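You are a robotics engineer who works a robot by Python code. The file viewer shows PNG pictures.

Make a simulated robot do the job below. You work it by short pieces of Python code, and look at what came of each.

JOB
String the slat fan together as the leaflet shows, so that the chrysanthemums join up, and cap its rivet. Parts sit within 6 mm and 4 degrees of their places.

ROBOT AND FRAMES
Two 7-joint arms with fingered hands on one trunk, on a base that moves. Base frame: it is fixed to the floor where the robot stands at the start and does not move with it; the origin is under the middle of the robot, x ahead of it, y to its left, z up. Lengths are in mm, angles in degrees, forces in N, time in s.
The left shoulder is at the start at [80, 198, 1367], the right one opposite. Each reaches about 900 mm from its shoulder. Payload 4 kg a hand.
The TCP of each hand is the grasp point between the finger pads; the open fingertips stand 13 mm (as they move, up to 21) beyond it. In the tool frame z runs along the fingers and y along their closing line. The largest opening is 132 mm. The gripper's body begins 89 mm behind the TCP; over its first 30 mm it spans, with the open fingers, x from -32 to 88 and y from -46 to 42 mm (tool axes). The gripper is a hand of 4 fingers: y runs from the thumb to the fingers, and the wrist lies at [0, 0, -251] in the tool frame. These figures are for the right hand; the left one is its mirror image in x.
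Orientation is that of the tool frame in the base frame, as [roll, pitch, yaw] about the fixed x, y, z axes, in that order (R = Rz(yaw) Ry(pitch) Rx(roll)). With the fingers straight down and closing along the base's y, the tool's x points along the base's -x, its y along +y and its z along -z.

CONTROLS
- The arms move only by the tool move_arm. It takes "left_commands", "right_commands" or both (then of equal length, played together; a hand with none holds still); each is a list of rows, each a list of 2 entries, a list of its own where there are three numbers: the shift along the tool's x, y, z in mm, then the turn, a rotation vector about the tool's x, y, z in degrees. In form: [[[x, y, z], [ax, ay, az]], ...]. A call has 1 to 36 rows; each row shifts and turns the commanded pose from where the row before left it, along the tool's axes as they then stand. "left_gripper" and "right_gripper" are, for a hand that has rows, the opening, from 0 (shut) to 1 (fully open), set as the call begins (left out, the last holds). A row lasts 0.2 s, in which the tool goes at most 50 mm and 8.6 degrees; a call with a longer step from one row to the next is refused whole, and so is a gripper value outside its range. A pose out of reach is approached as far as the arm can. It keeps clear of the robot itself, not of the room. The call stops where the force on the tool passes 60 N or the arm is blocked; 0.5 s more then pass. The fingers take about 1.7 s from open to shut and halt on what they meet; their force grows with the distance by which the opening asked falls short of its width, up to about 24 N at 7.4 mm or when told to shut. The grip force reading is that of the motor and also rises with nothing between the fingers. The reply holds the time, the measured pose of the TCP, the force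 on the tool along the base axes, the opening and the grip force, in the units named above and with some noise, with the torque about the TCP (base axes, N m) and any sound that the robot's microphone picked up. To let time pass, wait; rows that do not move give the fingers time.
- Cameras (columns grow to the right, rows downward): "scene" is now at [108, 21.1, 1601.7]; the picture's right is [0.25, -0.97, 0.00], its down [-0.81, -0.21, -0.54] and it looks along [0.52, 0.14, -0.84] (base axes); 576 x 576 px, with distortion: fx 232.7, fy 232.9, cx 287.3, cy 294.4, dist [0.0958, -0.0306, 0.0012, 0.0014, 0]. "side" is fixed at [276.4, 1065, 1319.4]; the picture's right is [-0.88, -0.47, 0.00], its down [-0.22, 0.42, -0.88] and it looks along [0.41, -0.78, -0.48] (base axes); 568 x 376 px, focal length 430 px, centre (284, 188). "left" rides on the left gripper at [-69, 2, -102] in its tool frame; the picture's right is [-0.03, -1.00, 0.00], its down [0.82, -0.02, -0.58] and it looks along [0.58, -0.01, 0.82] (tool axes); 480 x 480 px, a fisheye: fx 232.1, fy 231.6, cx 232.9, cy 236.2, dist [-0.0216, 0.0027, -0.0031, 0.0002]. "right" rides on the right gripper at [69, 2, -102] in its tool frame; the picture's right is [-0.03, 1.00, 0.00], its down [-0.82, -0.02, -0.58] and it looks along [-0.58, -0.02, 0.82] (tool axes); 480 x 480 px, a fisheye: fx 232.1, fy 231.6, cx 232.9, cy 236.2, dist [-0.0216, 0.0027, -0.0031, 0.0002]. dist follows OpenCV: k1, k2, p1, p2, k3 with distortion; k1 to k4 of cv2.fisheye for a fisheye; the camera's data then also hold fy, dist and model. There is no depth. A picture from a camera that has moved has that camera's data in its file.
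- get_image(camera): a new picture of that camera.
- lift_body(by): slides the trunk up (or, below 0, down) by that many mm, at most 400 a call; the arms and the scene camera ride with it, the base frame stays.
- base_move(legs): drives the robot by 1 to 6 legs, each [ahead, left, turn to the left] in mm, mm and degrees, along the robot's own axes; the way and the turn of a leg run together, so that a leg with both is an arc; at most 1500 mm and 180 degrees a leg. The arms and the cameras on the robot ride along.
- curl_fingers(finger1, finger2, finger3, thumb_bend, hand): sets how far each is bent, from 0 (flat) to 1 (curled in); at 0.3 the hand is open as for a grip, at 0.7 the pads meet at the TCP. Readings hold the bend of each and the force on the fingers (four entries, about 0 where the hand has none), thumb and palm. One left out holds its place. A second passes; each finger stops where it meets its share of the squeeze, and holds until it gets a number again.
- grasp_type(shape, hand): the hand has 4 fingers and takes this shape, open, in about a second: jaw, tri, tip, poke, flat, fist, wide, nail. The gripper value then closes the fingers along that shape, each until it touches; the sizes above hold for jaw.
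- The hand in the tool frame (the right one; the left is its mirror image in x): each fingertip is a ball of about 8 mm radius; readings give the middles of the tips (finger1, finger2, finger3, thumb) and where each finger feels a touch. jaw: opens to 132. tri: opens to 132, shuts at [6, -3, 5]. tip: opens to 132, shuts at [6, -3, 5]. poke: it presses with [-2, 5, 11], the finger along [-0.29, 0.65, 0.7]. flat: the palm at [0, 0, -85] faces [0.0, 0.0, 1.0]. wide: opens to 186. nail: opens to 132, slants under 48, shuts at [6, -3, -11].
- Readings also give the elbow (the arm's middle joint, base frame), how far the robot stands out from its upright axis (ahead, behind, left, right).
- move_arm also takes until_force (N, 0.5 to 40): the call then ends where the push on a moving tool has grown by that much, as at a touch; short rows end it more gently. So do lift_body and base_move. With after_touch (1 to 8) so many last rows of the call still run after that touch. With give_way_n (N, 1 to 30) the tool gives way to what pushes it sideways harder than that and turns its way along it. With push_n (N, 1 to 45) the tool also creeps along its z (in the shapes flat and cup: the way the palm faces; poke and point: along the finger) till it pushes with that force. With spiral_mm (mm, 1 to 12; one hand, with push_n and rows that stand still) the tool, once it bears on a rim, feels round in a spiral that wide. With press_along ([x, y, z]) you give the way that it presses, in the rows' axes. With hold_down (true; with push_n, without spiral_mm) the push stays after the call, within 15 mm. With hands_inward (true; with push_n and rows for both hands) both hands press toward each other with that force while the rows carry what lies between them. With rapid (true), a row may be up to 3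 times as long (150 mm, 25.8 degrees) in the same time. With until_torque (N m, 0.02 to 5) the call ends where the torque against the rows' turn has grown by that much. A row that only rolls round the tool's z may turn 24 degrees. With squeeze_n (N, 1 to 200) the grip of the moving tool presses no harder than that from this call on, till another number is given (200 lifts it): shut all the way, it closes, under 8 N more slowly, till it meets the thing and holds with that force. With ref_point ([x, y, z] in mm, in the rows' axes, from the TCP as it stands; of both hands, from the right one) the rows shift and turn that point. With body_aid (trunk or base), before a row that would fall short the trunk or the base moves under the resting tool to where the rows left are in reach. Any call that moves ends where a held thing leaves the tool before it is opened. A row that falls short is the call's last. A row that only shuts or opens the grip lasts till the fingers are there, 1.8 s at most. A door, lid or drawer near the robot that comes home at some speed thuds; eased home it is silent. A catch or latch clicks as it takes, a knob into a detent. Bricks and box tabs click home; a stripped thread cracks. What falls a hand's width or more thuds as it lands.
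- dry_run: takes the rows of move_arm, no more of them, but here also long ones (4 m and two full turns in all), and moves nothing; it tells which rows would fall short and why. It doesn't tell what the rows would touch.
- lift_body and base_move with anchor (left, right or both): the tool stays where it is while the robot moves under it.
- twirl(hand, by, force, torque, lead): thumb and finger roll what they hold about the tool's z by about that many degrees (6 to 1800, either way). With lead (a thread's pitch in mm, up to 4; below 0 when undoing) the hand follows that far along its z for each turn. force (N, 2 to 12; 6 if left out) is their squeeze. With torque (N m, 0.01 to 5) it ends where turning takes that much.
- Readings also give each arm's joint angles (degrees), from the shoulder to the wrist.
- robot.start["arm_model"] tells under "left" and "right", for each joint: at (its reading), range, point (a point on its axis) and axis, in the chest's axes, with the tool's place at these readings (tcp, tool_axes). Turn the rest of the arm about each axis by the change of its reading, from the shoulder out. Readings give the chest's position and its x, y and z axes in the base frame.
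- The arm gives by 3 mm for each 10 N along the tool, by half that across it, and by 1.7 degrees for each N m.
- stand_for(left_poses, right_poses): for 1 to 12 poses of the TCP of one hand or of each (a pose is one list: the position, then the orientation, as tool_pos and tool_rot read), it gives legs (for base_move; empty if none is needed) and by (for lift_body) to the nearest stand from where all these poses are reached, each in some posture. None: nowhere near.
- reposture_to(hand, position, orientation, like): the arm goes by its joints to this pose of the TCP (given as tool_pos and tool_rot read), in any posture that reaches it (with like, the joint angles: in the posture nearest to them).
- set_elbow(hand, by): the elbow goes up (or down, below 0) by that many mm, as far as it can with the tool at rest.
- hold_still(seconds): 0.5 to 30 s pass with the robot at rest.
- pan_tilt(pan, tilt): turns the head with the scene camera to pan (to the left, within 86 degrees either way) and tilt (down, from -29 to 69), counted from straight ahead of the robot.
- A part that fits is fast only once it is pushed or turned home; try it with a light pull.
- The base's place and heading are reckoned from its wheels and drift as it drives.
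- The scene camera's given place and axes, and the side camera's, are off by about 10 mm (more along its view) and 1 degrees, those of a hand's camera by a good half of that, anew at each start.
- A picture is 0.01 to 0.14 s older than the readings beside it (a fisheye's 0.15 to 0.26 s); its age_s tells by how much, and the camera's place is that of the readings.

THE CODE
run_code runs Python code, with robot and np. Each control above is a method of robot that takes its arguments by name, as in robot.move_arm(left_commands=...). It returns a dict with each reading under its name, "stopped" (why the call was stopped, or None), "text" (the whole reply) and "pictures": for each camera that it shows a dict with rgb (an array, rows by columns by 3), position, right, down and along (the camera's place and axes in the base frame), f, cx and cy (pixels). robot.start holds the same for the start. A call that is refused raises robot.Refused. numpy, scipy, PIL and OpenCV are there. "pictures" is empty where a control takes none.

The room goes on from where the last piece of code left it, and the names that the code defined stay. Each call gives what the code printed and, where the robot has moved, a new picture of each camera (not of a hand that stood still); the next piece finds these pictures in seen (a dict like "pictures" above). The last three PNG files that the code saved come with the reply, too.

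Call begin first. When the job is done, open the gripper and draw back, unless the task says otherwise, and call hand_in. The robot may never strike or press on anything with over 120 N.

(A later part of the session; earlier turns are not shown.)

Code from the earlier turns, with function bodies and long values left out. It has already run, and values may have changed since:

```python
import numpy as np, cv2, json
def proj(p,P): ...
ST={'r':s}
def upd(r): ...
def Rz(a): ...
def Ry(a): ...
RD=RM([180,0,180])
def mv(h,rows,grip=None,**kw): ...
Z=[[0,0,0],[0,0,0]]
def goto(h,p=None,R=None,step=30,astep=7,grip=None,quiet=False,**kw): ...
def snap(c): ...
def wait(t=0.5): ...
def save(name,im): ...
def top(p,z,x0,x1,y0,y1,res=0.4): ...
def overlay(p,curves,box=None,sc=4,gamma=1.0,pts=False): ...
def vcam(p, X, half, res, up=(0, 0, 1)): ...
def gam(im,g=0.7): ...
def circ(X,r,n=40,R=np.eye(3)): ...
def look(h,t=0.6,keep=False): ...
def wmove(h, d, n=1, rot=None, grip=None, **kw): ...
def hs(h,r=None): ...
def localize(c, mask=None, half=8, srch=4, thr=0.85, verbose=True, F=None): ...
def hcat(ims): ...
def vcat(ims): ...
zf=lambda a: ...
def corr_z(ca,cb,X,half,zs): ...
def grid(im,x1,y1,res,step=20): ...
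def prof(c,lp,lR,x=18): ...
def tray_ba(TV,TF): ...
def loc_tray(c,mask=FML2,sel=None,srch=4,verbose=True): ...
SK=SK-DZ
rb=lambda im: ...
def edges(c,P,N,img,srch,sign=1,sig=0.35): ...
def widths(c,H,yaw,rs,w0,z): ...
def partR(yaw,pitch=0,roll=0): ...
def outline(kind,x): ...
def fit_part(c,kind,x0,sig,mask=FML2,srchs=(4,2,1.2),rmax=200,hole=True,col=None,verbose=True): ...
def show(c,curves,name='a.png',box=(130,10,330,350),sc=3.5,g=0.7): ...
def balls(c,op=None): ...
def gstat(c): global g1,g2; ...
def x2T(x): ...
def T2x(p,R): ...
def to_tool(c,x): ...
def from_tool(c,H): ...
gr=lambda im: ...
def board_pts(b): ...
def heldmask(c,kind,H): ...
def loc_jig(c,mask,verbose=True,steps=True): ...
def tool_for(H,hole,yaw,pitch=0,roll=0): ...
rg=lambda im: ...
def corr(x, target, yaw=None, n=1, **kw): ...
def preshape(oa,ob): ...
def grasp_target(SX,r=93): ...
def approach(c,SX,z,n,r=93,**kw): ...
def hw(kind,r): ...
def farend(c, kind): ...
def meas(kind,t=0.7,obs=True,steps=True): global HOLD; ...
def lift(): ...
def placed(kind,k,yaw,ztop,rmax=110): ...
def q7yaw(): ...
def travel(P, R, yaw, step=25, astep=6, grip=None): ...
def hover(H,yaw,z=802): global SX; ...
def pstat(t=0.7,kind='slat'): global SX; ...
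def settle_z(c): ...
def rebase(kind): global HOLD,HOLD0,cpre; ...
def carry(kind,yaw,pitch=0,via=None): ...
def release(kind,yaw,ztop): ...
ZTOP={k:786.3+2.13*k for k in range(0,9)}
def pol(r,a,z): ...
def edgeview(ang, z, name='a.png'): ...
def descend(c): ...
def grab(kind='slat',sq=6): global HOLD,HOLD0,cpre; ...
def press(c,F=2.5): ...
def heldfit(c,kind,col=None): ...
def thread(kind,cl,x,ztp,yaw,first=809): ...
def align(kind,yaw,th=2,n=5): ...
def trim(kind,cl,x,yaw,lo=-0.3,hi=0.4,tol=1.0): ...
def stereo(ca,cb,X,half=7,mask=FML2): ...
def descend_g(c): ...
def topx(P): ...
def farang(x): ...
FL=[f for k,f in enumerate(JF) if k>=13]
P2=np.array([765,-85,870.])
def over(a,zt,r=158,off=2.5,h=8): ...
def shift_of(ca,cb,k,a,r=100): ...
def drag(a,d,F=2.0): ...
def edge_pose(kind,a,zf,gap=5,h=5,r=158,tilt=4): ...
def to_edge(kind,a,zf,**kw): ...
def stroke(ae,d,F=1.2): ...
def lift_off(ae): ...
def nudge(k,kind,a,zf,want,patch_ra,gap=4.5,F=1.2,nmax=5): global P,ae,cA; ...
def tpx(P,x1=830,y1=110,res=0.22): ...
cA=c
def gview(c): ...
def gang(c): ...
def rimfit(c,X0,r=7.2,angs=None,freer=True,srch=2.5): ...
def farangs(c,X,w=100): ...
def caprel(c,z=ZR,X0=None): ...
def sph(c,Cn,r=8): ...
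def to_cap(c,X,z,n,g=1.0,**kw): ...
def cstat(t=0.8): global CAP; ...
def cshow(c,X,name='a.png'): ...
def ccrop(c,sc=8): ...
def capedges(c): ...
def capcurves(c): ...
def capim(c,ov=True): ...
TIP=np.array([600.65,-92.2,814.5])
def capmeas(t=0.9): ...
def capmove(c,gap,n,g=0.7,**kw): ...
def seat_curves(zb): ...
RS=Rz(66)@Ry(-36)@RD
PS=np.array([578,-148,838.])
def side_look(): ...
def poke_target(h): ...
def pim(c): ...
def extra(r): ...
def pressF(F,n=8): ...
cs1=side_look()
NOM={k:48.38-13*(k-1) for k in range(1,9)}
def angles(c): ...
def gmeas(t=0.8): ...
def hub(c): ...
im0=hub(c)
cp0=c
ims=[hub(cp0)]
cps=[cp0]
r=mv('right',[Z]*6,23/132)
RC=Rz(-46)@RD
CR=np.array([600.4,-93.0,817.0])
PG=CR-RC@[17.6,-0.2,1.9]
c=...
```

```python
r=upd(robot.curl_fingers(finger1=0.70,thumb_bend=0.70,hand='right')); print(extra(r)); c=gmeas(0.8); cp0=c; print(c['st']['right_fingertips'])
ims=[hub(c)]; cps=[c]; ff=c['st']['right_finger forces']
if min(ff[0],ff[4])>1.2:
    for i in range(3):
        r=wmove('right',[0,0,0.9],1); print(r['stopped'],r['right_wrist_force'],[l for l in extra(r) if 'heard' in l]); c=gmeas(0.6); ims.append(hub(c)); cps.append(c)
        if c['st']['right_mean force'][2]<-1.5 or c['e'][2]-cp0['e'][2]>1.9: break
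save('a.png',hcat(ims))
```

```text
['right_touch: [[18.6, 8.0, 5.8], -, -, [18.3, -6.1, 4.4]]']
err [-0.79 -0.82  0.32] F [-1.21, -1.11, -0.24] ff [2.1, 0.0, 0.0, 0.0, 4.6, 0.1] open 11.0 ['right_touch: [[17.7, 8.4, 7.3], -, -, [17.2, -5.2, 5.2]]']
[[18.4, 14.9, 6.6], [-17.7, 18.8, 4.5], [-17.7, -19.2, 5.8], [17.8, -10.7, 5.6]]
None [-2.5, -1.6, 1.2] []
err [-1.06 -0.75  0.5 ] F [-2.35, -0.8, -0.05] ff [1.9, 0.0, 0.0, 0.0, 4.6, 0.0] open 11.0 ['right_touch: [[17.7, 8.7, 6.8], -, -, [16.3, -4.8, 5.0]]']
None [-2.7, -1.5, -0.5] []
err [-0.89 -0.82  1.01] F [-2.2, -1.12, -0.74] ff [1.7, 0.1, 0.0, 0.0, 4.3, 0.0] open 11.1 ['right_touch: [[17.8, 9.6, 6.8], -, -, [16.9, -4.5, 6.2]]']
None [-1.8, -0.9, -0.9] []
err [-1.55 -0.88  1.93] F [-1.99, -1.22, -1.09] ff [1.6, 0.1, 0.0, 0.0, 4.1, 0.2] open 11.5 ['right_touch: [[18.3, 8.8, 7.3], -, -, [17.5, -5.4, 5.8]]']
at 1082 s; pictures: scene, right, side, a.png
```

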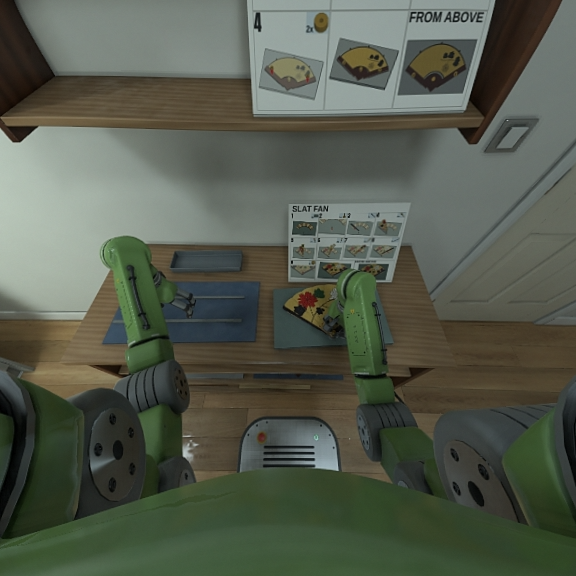

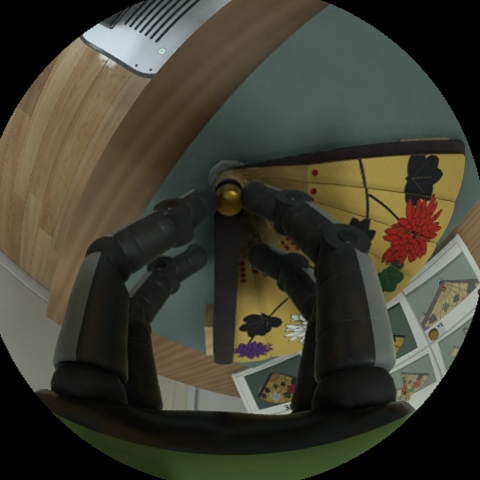

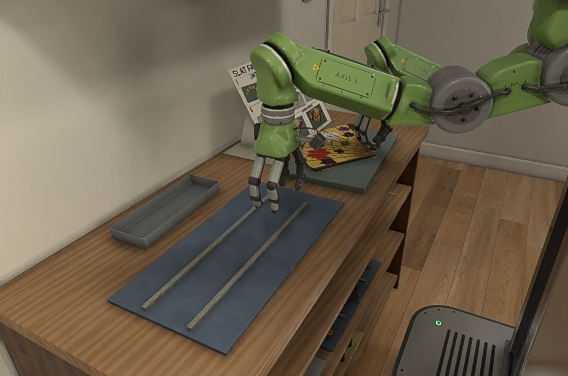

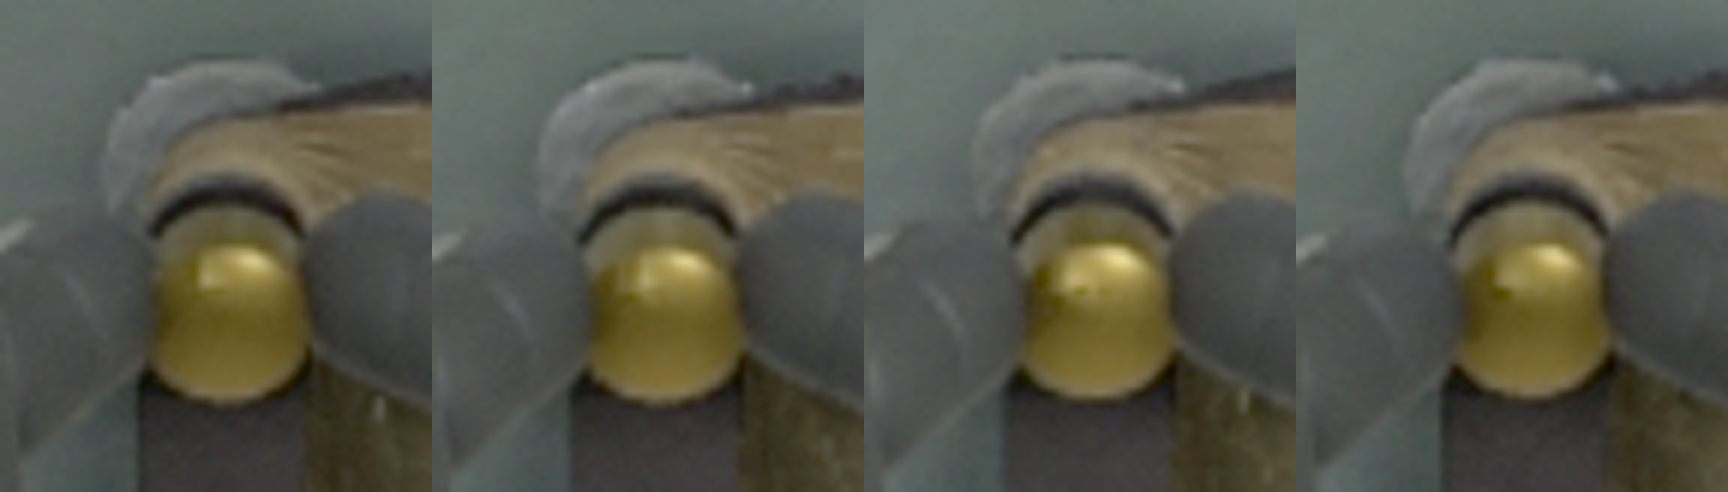

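```python
r=upd(robot.curl_fingers(finger1=0.62,thumb_bend=0.62,hand='right')); c=gmeas(0.5)
for i in range(3):
    if np.linalg.norm(c['e'][:2]-[0.2,0.4])<0.7 and -0.9<c['e'][2]<0.4: break
    wmove('right',([0.2,0.4,-0.3]-c['e'])*0.75,2); c=gmeas()
r=upd(robot.curl_fingers(finger1=0.69,thumb_bend=0.675,hand='right')); c=gmeas(0.8); cp0=c; print(c['st']['right_fingertips'],c['st']['right_bend'])
```

```text
err [-0.2  -0.67  3.14] F [0.07, -0.2, -0.1] ff [0.1, 0.1, 0.0, 0.0, 0.1, 0.1] open 28.0 []
err [-0.08  0.06  0.8 ] F [0.2, 0.09, 0.17] ff [0.1, 0.0, 0.0, 0.0, 0.1, 0.1] open 29.6 []
err [-0.42  0.87  0.09] F [0.09, 0.09, -0.1] ff [0.1, 0.1, 0.1, 0.0, 0.0, 0.0] open 29.6 []
err [ 0.43  0.24 -0.35] F [-0.18, -0.12, 0.03] ff [0.0, 0.1, 0.0, 0.1, 0.0, 0.1] open 29.6 []
err [ 0.33  0.17 -0.7 ] F [-0.91, -0.86, -0.41] ff [1.4, 0.0, 0.0, 0.1, 1.9, 0.0] open 11.7 ['right_touch: [[19.5, 6.3, 5.8], -, -, [18.0, -7.3, 4.5]]']
[[17.6, 12.9, 6.0], [-17.7, 18.8, 4.5], [-17.7, -19.2, 5.8], [19.1, -12.5, 5.5]] [0.66, 0.63, 0.63, 0.67]
at 1090 s; pictures: scene, side
```

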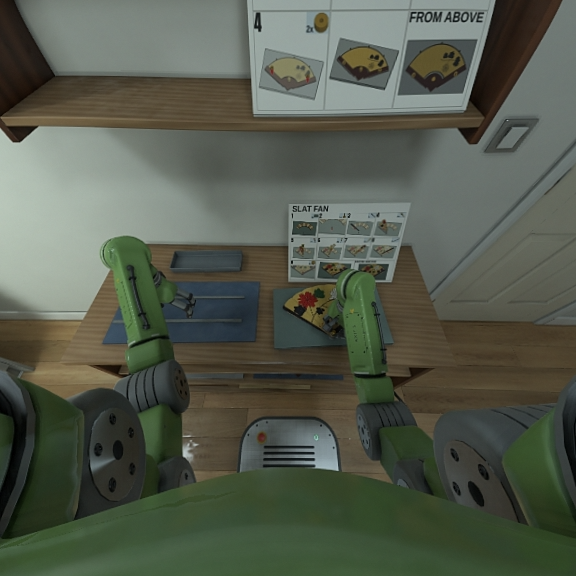

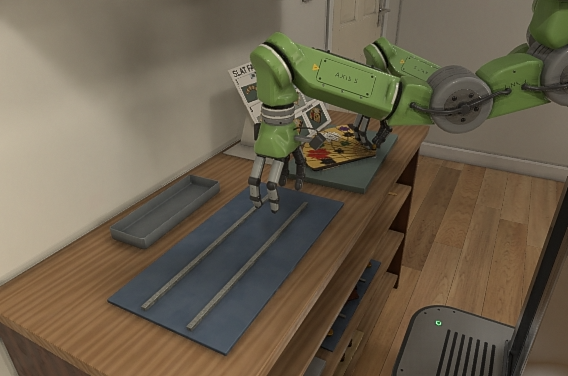

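```python
mv('right',[Z]*1,squeeze_n=6)
r=upd(robot.curl_fingers(finger1=0.72,hand='right')); c=gmeas(1.5); cp0=c
ims=[hub(c)]; cps=[c]
for i in range(4):
    r=wmove('right',[0,0,0.9],1); print(r['stopped'],r['right_wrist_force'],[l for l in extra(r) if 'heard' in l]); c=gmeas(1.0); ims.append(hub(c)); cps.append(c)
    if c['st']['right_mean force'][2]<-1.8 or c['e'][2]-cp0['e'][2]>2.2: break
save('a.png',hcat(ims))
```

```text
err [ 0.56  0.11 -0.93] F [0.04, -0.43, -0.01] ff [2.5, 0.1, 0.0, 0.1, 3.0, 0.0] open 11.2 ['right_touch: [[19.6, 7.1, 6.3], -, -, [19.4, -7.6, 4.3]]']
None [0.3, 0.1, -1.2] []
err [ 0.61 -0.22  0.83] F [-0.23, -0.58, -1.1] ff [2.3, 0.1, 0.0, 0.0, 2.9, 0.1] open 11.0 ['right_touch: [[17.9, 7.2, 6.3], -, -, [18.0, -6.6, 5.1]]']
None [0.3, -1.2, -2.0] []
err [0.45 0.08 1.05] F [-0.21, -0.43, -2.48] ff [2.2, 0.1, 0.0, 0.0, 2.8, 0.0] open 11.0 ['right_touch: [[17.7, 7.3, 6.3], -, -, [18.7, -7.2, 5.6]]']
at 1097 s; pictures: scene, side, a.png
```

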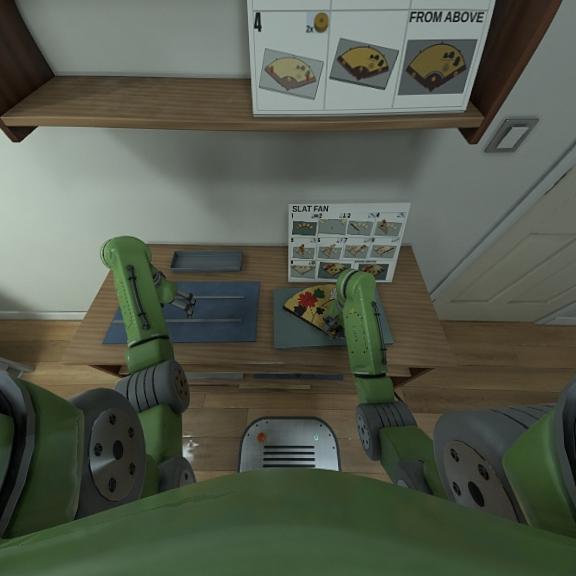

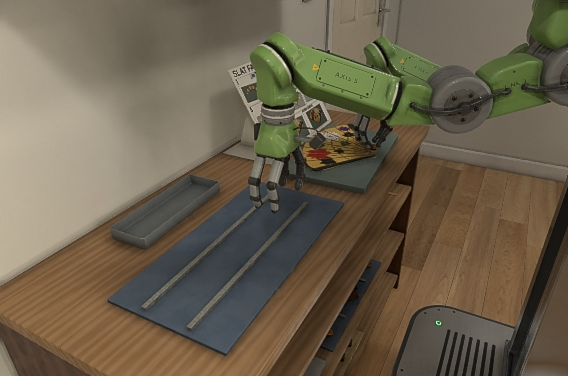

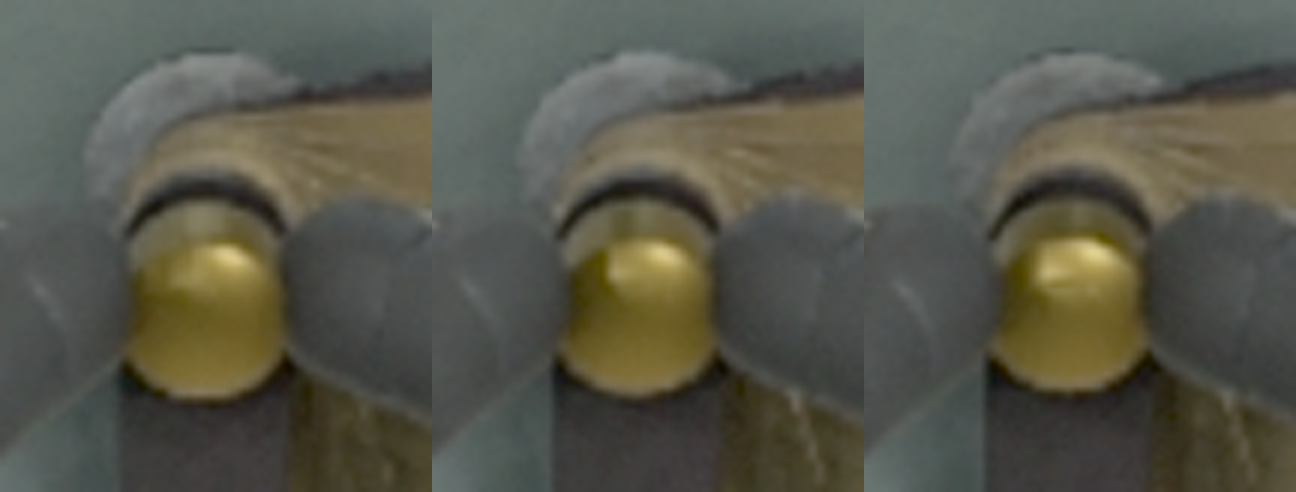

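```python
r=wmove('right',[0,0,-1],1)
r=upd(robot.curl_fingers(finger1=0.61,thumb_bend=0.61,hand='right')); print(extra(r)); wait(0.6); hs('right')
wmove('right',[0,0,10],3); wmove('right',[0,0,40],3)
upd(robot.grasp_type(shape='jaw',hand='right')); mv('right',[Z]*2,1,squeeze_n=200)
goto('right',P2,RD,step=15); c7=localize(look('right',0.8,True),F=FL); an=angles(c7)
```

```text
[]
right pos [613.3, -105.1, 819.8] rot [180.0, -0.2, 134.0] F [-0.07, 0.01, -0.42] open 29.6 ff [0.0, 0.1, 0.0, 0.0, 0.0, 0.0] stop None
right t 1105.3 pos [762.4, -88.1, 871.2] rot [-179.7, 0.2, 179.8] F [-0.1, 0.2, -0.1] open 131.3 gf 0.0 stopped None
loc n 26 d [ 2.17  0.57 -0.01 -0.05 -0.01  0.03] med 0.08422051703644229
1 [ 0.09 -2.39] 1.0 angle 48.35 off -0.03
2 [ 0.13 -0.84] 0.96 angle 34.92 off -0.46
3 [ 0.34 -1.19] 0.97 angle 22.21 off -0.17
4 [-0.64 -0.68] 0.76 angle 9.89 off 0.51
5 [ 0.11 -2.69] 0.97 angle -3.34 off 0.28
6 [0.27 1.23] 0.98 angle -15.96 off 0.66
7 [0.01 1.75] 1.0 angle -28.62 off 1.0
8 [0.94 0.63] 0.98 angle -42.05 off 0.57
at 1106 s; pictures: scene, right, side
```

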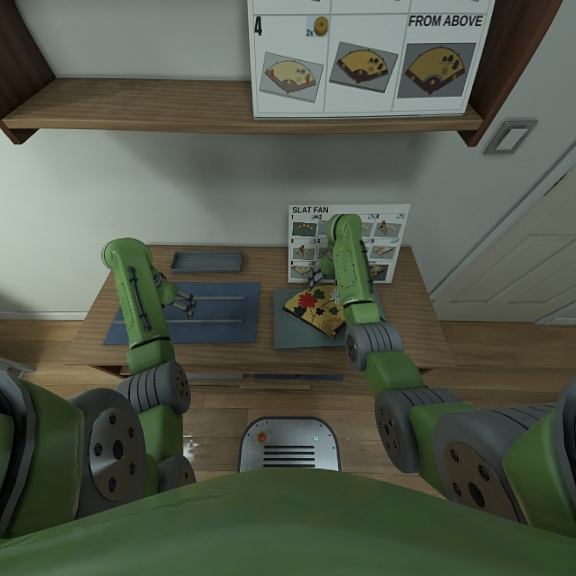

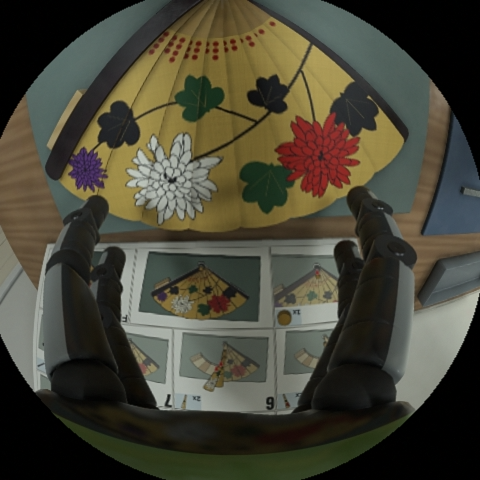

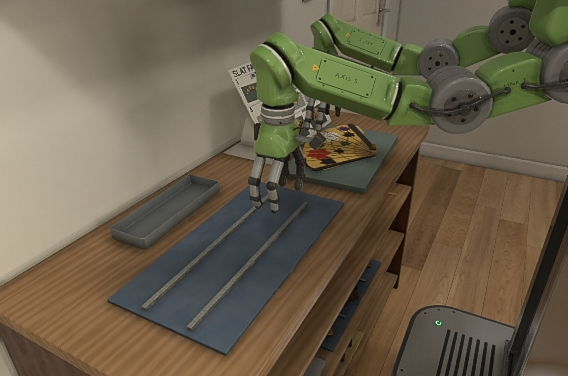

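```python
mv('right',[Z]*9,14/132,squeeze_n=6)
r=upd(robot.curl_fingers(finger1=0.66,finger2=0.66,finger3=0.05,thumb_bend=0.05,hand='right'))
for i in range(5):
    if max(r['right_bend'][2:])<0.17: break
    r=upd(robot.curl_fingers(finger3=0.05,thumb_bend=0.05,hand='right'))
r=wait(0.8); print(r['right_bend'],r['right_fingertips'])
assert max(r['right_bend'][2:])<0.2 and r['right_fingertips'][2][2]<-3 and r['right_fingertips'][3][2]<-3
c=nudge(7,'slat',-28.6,ZTOP[6],0.8,(133,-29),gap=5.5,nmax=4); print(extra(ST['r']))
```

```text
[0.66, 0.66, 0.11, 0.26] [[17.1, 15.4, 4.2], [-17.5, 15.2, 5.3], [-17.8, -94.2, -5.8], [18.0, -98.6, -10.6]]
Traceback (most recent call last):
  File "code162", line 7, in <module>
    assert max(r['right_bend'][2:])<0.2 and r['right_fingertips'][2][2]<-3 and r['right_fingertips'][3][2]<-3
           ^^^^^^^^^^^^^^^^^^^^^^^^^^^^^^^^^^^^^^^^^^^^^^^^^^^^^^^^^^^^^^^^^^^^^^^^^^^^^^^^^^^^^^^^^^^^^^^^^^
AssertionError
at 1119 s; pictures: scene, right, side
```

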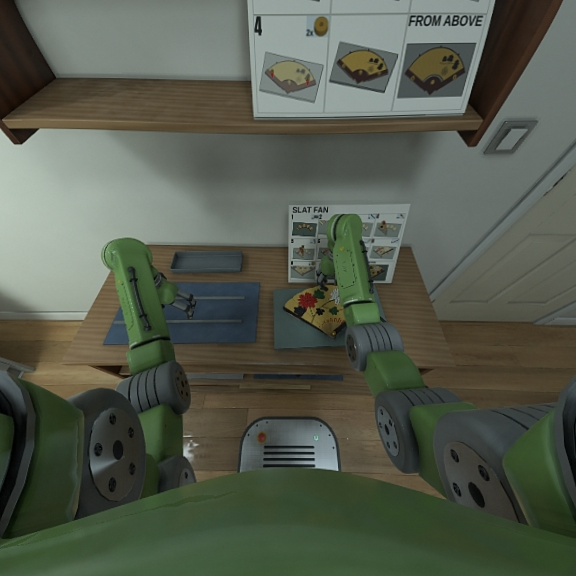

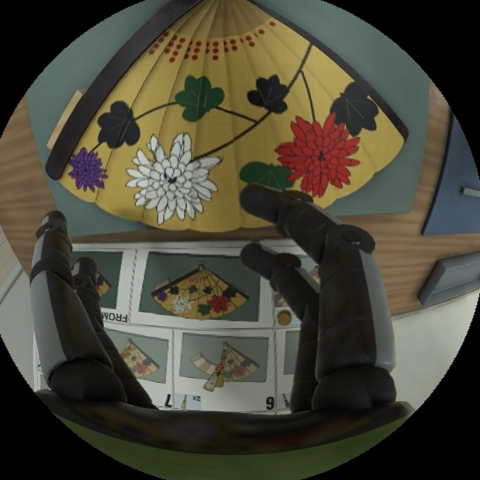

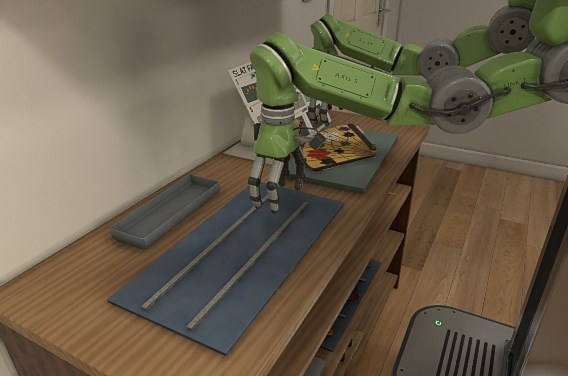

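```python
c=nudge(7,'slat',-28.6,ZTOP[6],0.8,(133,-29),gap=5.5,nmax=4); print(extra(ST['r'])); an=angles(c) if False else None
print(shift_of(cA,c,7,-29,133),shift_of(cA,c,6,-15,120),shift_of(cA,c,8,-41,135))
```

```text
loc n 8 d [ 0.67  0.81  0.05 -0.06 -0.    0.02] med 0.0676926275019838
err [ 0.35  0.23 -1.37] tips z [np.float64(805.3), np.float64(804.3), np.float64(828.3), np.float64(829.6)]
right pos [746.4, -156.4, 814.4] rot [-175.9, 0.1, 157.9] F [-0.02, 0.2, 0.24] open 103.3 ff [0.2, 1.1, 0.1, 0.0, 0.1, 0.0] stop None
    right_touch: [[17.8, 13.9, 14.6], [-17.9, 12.5, 14.0], -, -]
right pos [746.5, -157.8, 815.9] rot [-175.9, 0.0, 157.9] F [0.07, -0.11, -0.05] open 98.7 ff [0.1, 0.0, 0.1, 0.1, 0.0, 0.1] stop None
0 hand [-0.   -2.22 -5.11] shift (array([-0.01, -0.02]), 1.0) deg -0.00861590669369659 Flat -0.08
right pos [745.4, -159.6, 814.7] rot [-175.9, 0.0, 157.8] F [0.37, -0.04, 2.73] open 103.1 ff [0.1, 1.6, 0.0, 0.0, 0.1, 0.0] stop None
    right_touch: [-, [-19.0, 13.8, 14.2], -, -]
1 hand [ 0.29 -2.96 -5.33] shift (array([-0.03, -0.41]), 1.0) deg -0.17662608722078008 Flat 0.1
right pos [744.4, -162.2, 813.2] rot [-175.9, 0.1, 157.9] F [0.36, 0.54, 2.3] open 103.3 ff [0.1, 2.6, 0.0, 0.0, 0.1, 0.0] stop None
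    right_touch: [-, [-18.2, 13.4, 13.7], -, -]
2 hand [ 0.21 -5.52 -6.1 ] shift (array([ 0.06, -3.17]), 1.0) deg -1.3656212109509094 Flat 0.64
[]
(array([-0.24, -2.78]), 1.0) (array([-0.13,  0.  ]), 0.96) (array([-0.22,  0.1 ]), 1.0)
at 1133 s; pictures: scene, right, side, a.png
```

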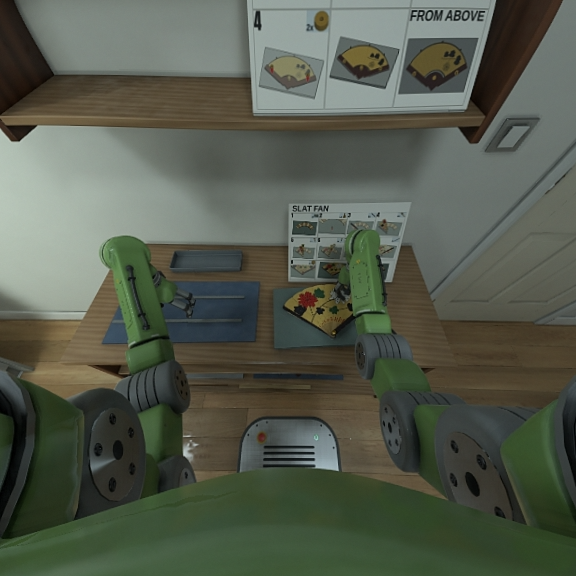

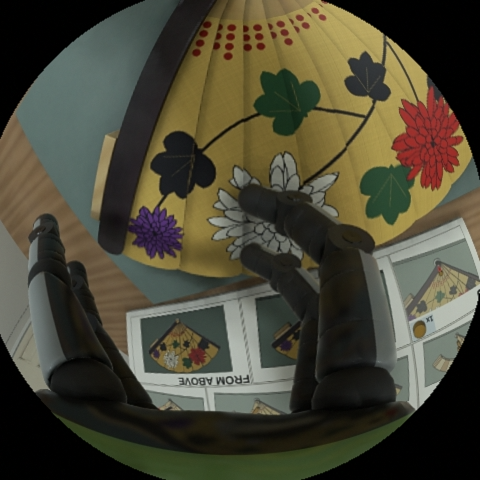

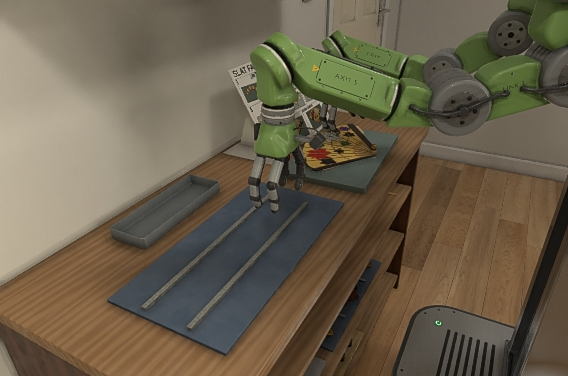

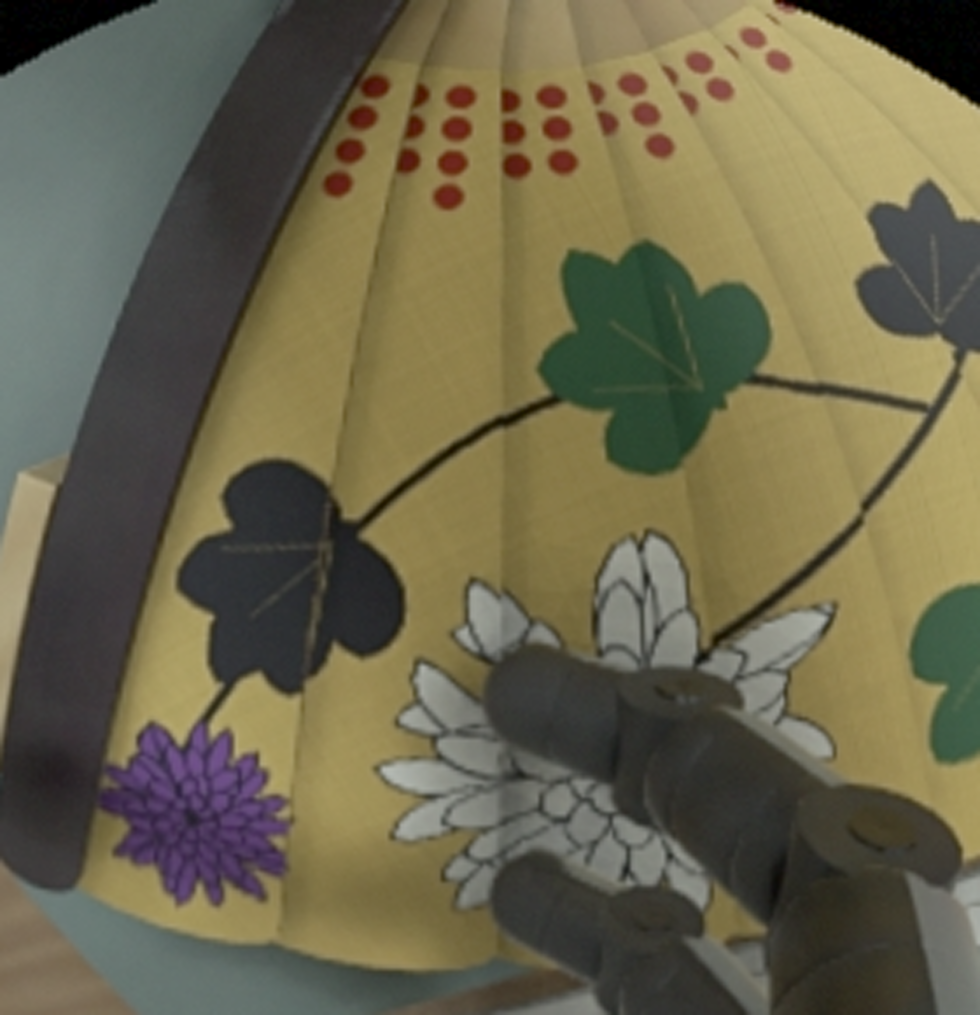

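```python
c=nudge(8,'slat',-42.05,ZTOP[7],0.45,(128,-40.5),gap=5.0,nmax=4); im1=overlay(c,[],(100,0,380,290),2.5,0.7)
c=nudge(6,'slat',-15.96,ZTOP[5],0.5,(92,-15),gap=5.0,nmax=4); im2=overlay(c,[],(100,0,380,290),2.5,0.7)
save('a.png',hcat([im1,im2]))
```

```text
loc n 4 d [ 0.66 -0.5   0.08 -0.02 -0.01  0.  ] med 0.11244952940708686
err [ 0.49  0.26 -1.07] tips z [np.float64(807.0), np.float64(806.8), np.float64(830.4), np.float64(832.3)]
right pos [728.9, -189.6, 814.1] rot [-175.8, -0.1, 144.4] F [-0.04, -0.08, -0.18] open 102.9 ff [0.0, 0.1, 0.0, 0.0, 0.0, 0.0] stop None
right pos [726.5, -189.4, 817.1] rot [-176.0, 0.0, 144.5] F [-0.08, -0.14, 1.89] open 102.9 ff [0.0, 1.7, 0.0, 0.0, 0.0, 0.0] stop None
    right_touch: [-, [-18.0, 14.1, 14.3], -, -]
0 hand [ 1.19 -2.19 -6.02] shift (array([ 0.51, -0.8 ]), 1.0) deg -0.35809862195676456 Flat -0.16
right pos [725.5, -193.4, 816.1] rot [-176.0, -0.1, 144.5] F [0.4, 0.34, 1.26] open 102.9 ff [0.0, 0.9, 0.0, 0.0, 0.0, 0.0] stop None
    right_touch: [-, [-19.0, 11.9, 13.5], -, -]
1 hand [ 0.67 -3.41 -5.98] shift (array([ 0.44, -1.47]), 0.99) deg -0.6580062178455548 Flat 0.51
loc n 12 d [ 0.82 -0.73 -0.03 -0.11  0.01  0.03] med 0.11057065232132857
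err [ 0.02 -0.62 -1.72] tips z [np.float64(802.1), np.float64(802.6), np.float64(825.6), np.float64(827.3)]
right pos [756.7, -124.9, 812.2] rot [-176.1, 0.2, 170.5] F [0.19, 0.21, 0.26] open 102.9 ff [0.0, 1.1, 0.0, 0.0, 0.0, 0.0] stop None
    right_touch: [-, [-18.4, 12.3, 13.6], -, -]
right pos [756.9, -126.9, 812.2] rot [-176.1, 0.2, 170.5] F [-0.01, 0.12, 1.45] open 102.9 ff [0.1, 1.2, 0.0, 0.1, 0.1, 0.0] stop None
    right_touch: [-, [-17.9, 12.3, 13.2], -, -]
0 hand [-0.28 -2.77 -6.04] shift (array([-0.12, -0.07]), 1.0) deg -0.04359461484691047 Flat 0.12
right pos [757.2, -128.7, 812.5] rot [-176.1, 0.2, 170.5] F [-0.01, -0.29, 1.32] open 102.9 ff [0.1, 1.3, 0.0, 0.0, 0.0, 0.1] stop None
    right_touch: [-, [-18.1, 10.3, 14.4], -, -]
1 hand [ 0.07 -4.32 -6.15] shift (array([ 0.15, -1.04]), 0.99) deg -0.6476914205826697 Flat -0.29
at 1157 s; pictures: scene, right, side, a.png
```

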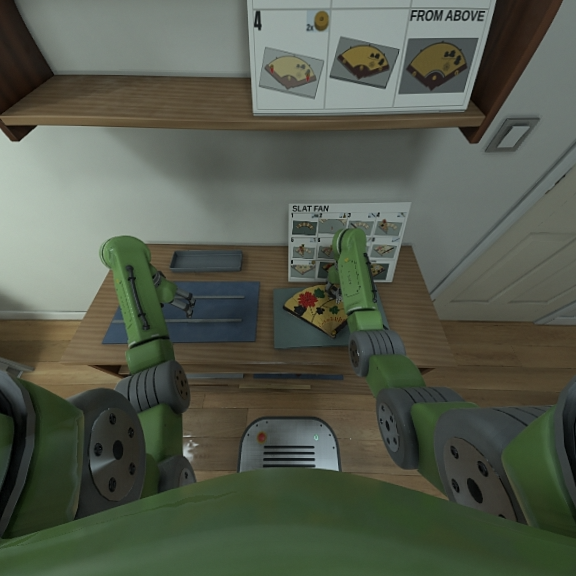

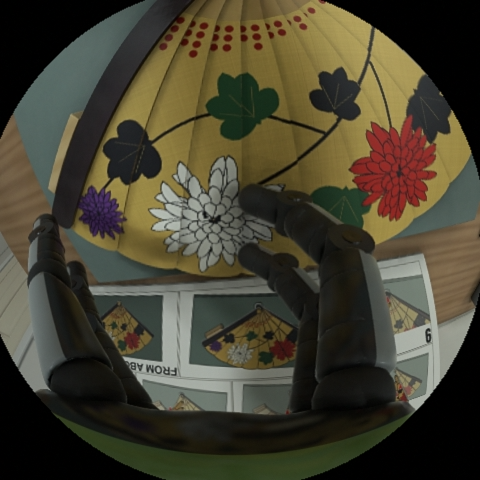

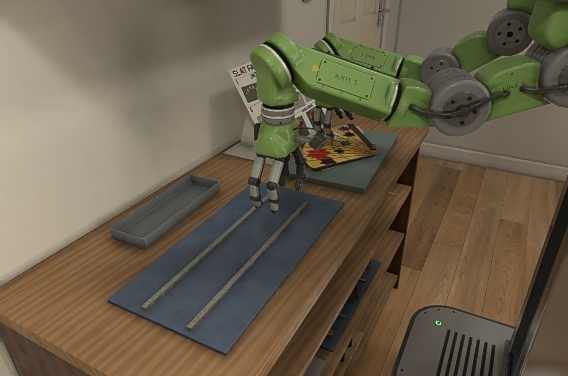

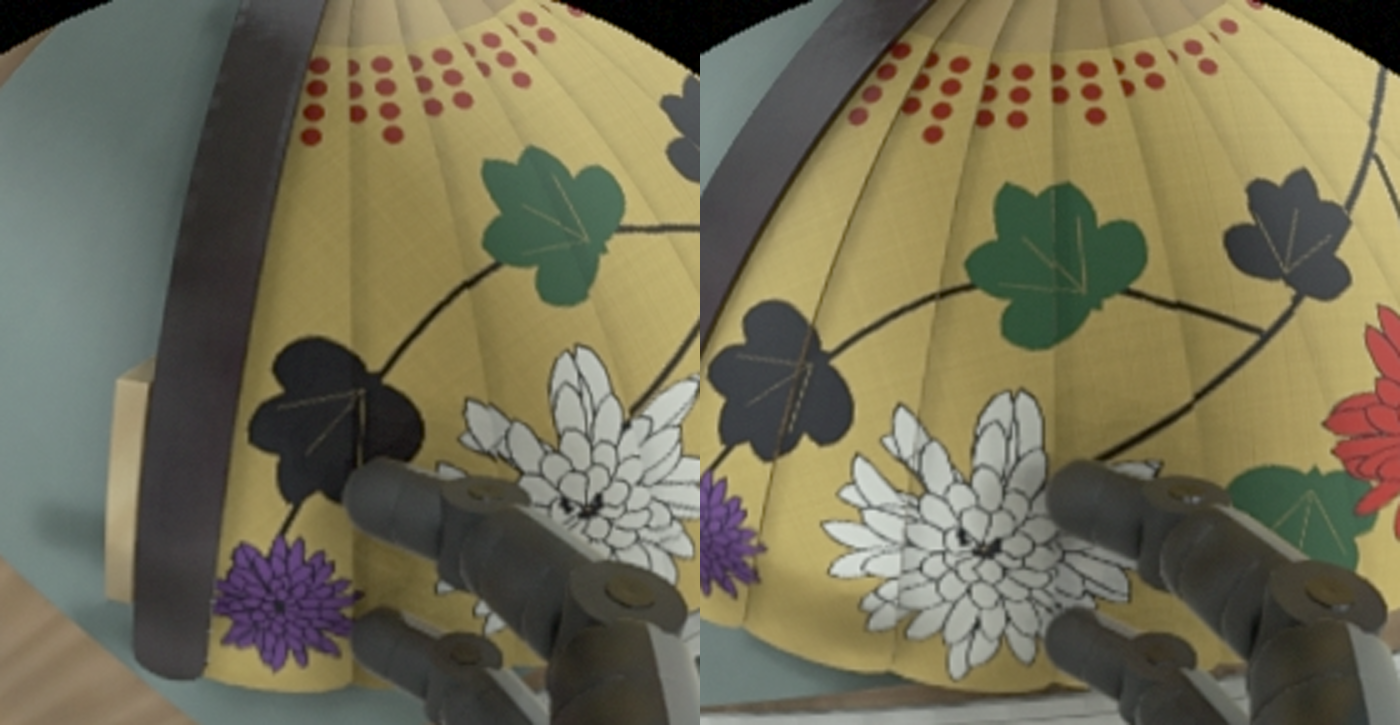

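```python
wmove('right',[0,0,45],3)
upd(robot.grasp_type(shape='jaw',hand='right')); mv('right',[Z]*3,1,squeeze_n=200)
goto('right',P2,RD,step=12); c8=localize(look('right',0.8,True),F=FL); an=angles(c8)
goto('right',[735,-85,905],RD,step=12); c9=localize(look('right',0.8,True),F=FL)
save('a.png',gam(top(c9,797,570,830,-280,110,0.3)))
cur=[]
for k in (0,9):
    cur.append(outline('guard',np.array([*SK[:2],ZTOP[k],NOM[k],0,0]))[0])
save('b.png',overlay(c9,[proj(c9,q) for q in cur],(50,20,410,350),3.5,0.7))
```

```text
right t 1160.7 pos [764.9, -84.6, 870.0] rot [-179.9, -0.1, -179.7] F [-0.1, -1.0, 0.2] open 131.7 gf 0.1 stopped None
loc n 26 d [ 0.58  0.44  0.36 -0.03  0.    0.04] med 0.08328903558093259
1 [-0.1 -2.4] 1.0 angle 48.34 off -0.04
2 [ 0.   -0.89] 0.97 angle 34.9 off -0.48
3 [ 0.13 -1.34] 0.98 angle 22.15 off -0.23
4 [-0.07 -1.16] 0.87 angle 9.73 off 0.35
5 [ 0.   -3.08] 0.98 angle -3.48 off 0.14
6 [ 0.28 -1.43] 0.99 angle -16.91 off -0.29
7 [ 0.09 -1.49] 1.0 angle -29.99 off -0.37
8 [ 1.02 -1.07] 0.99 angle -42.78 off -0.16
right t 1163.5 pos [736.0, -86.0, 905.6] rot [-179.9, 0.1, 179.7] F [0.2, 0.2, -0.6] open 131.7 gf 0.0 stopped None
loc n 31 d [-0.02  0.01 -0.47 -0.01 -0.03  0.  ] med 0.08401481627063845
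at 1164 s; pictures: scene, right, side, a.png, b.png
```

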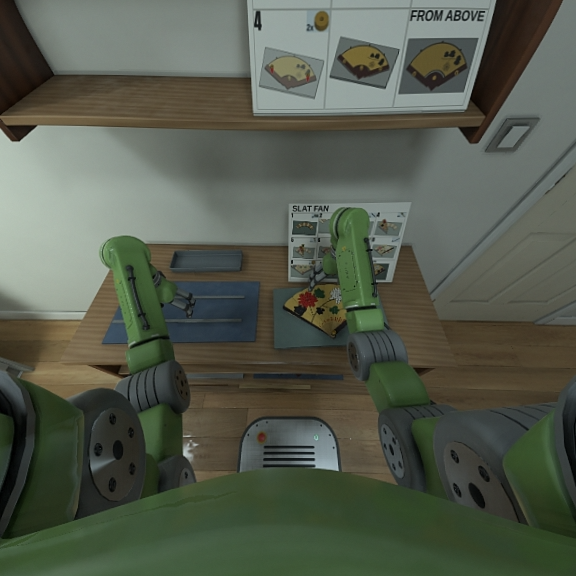

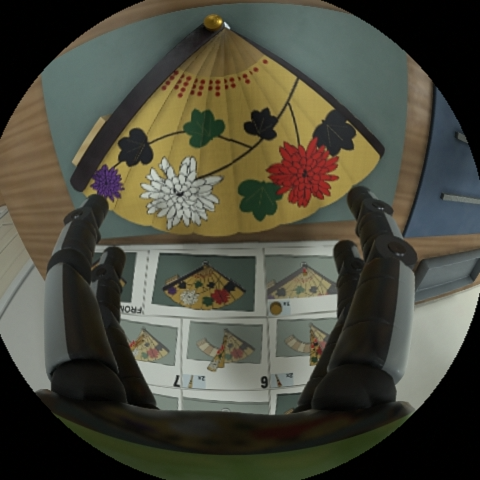

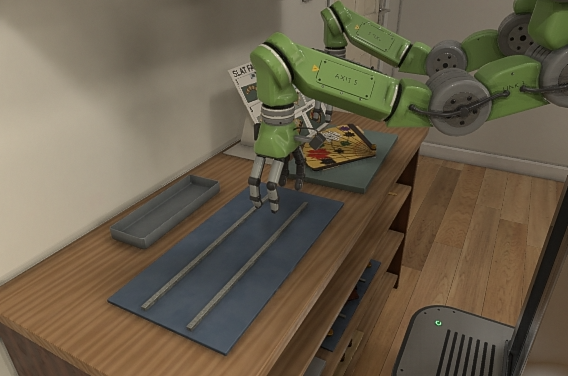

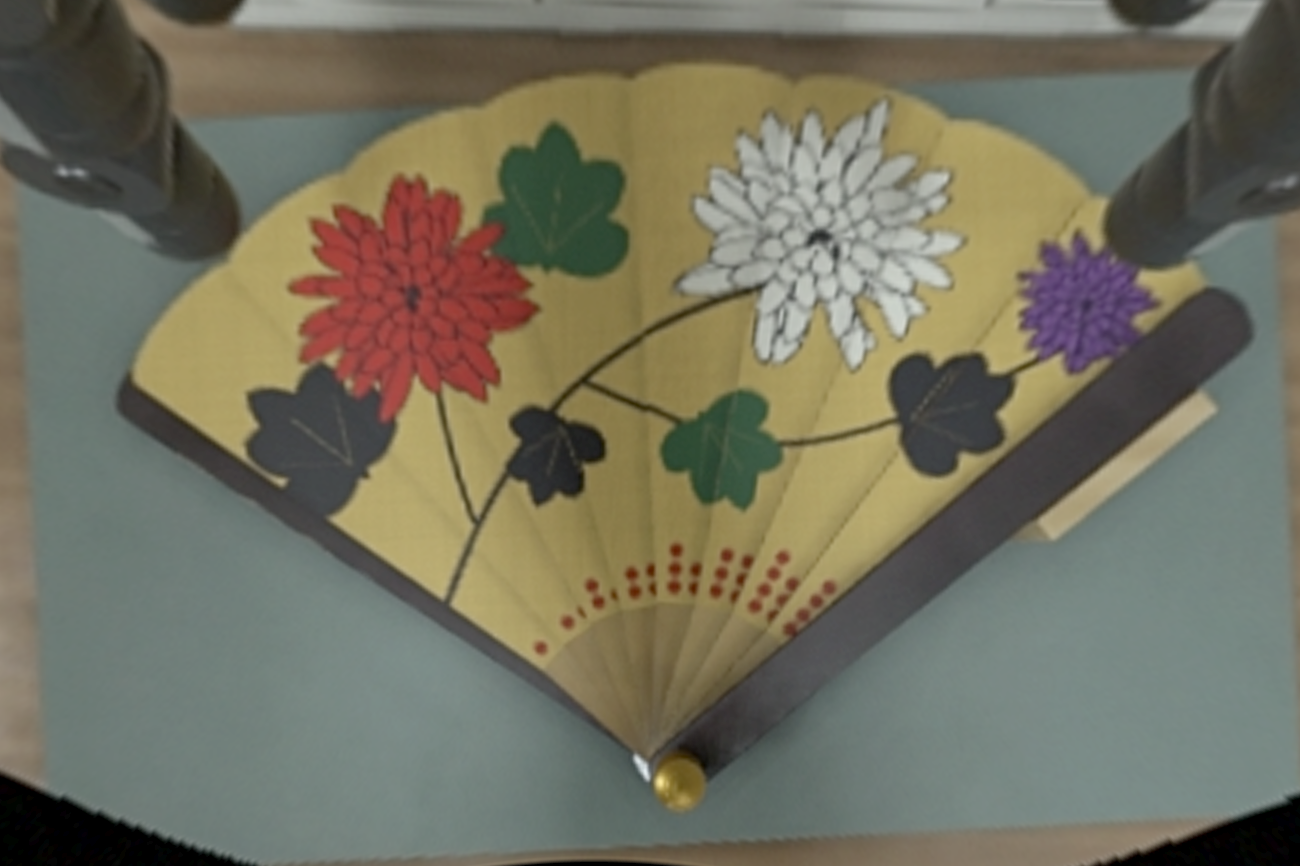

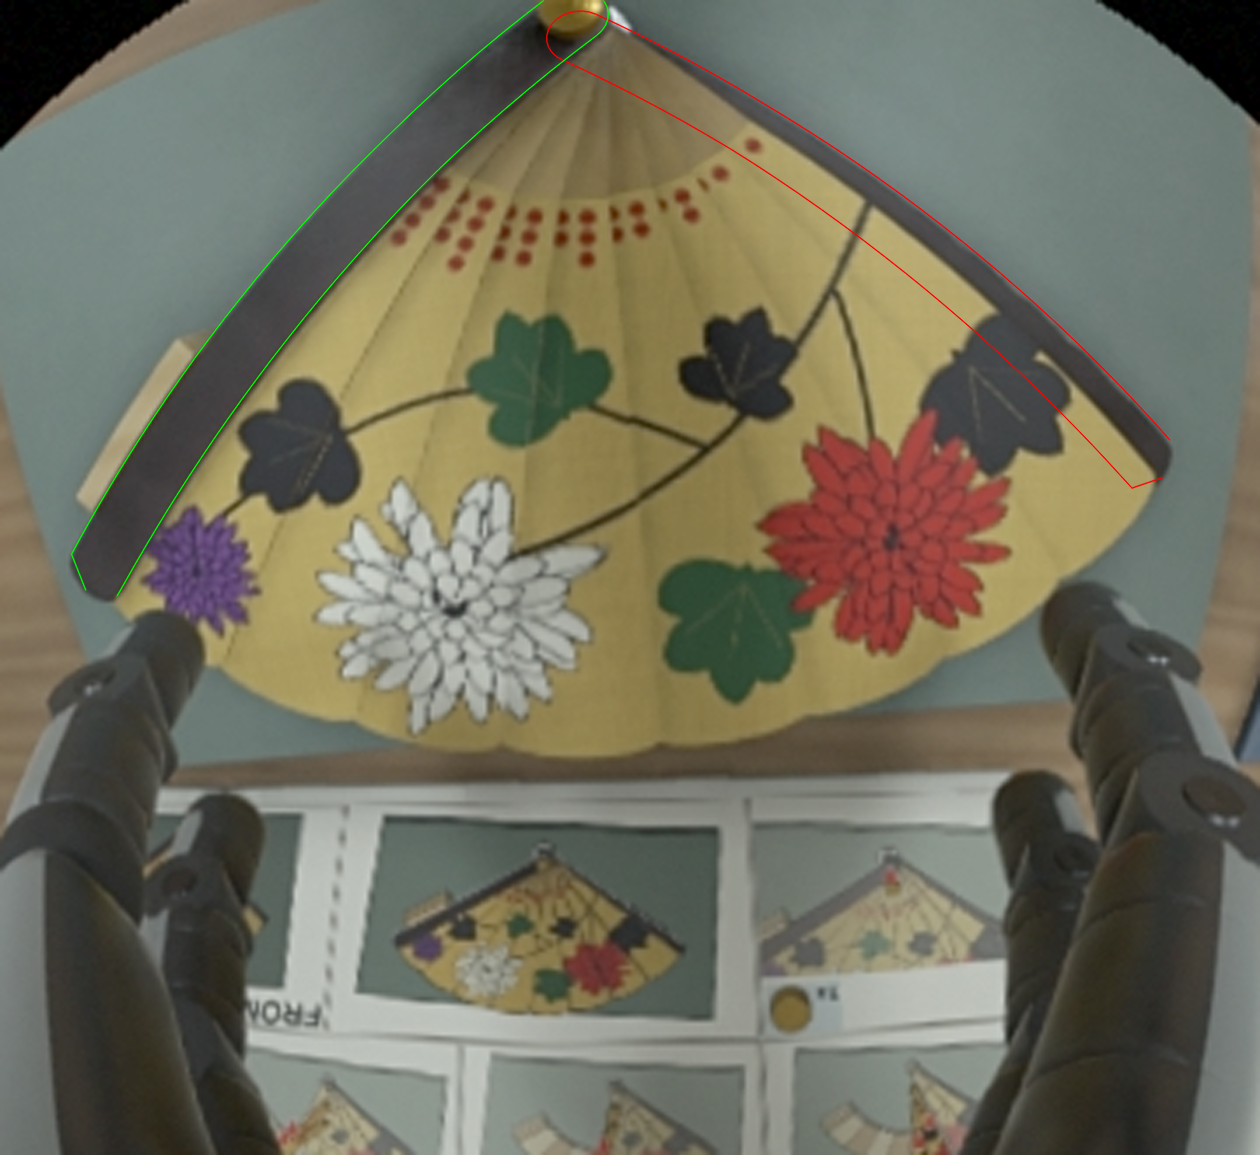

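```python
mv('right',[Z]*3,0.8)
cs2=side_look(); X=np.r_[TIP[:2],802]
save('a.png',hcat([gam(vcam(cs1,X,24,0.08)),gam(vcam(cs2,X,24,0.08))]))
goto('right',PS+[0,0,45],RS,step=10,quiet=True,grip=1)
goto('right',[630,-260,930],Rz(30)@Ry(-8)@RD,step=15,astep=5)
goto('right',[630,-420,970],RD,step=20,astep=5)
goto('left',[640,450,970],Rz(180)@RD,step=20,grip=1)
r=wait(2.0); print(r['left_opening'],r['right_opening'],r['left_tool_pos'],r['right_tool_pos'],extra(r))
s=snap('scene'); save('b.png',cv2.resize(s['rgb'][185:365,230:430],None,fx=5,fy=5,interpolation=cv2.INTER_CUBIC))
```

```text
right t 1171.6 pos [576.4, -148.7, 839.0] rot [-180.0, 35.9, -113.8] F [0.7, -0.2, 0.8] open 103.6 gf 0.1 stopped None
right t 1176.3 pos [629.6, -260.3, 930.5] rot [-180.0, 8.1, -150.1] F [0.0, -0.3, 0.2] open 131.4 gf 0.1 stopped None
right t 1179.1 pos [630.1, -419.9, 968.8] rot [179.9, 0.2, -179.7] F [-0.5, 0.1, -0.3] open 131.4 gf 0.1 stopped None
left t 1180.8 pos [640.4, 448.3, 967.3] rot [-179.9, -0.2, -0.1] F [-0.6, -0.9, 0.5] open 131.5 gf 0.1 stopped None
131.5 131.4 [639.8, 449.2, 966.9] [629.9, -419.8, 969.1] []
at 1183 s; pictures: scene, right, left, side, a.png, b.png
```

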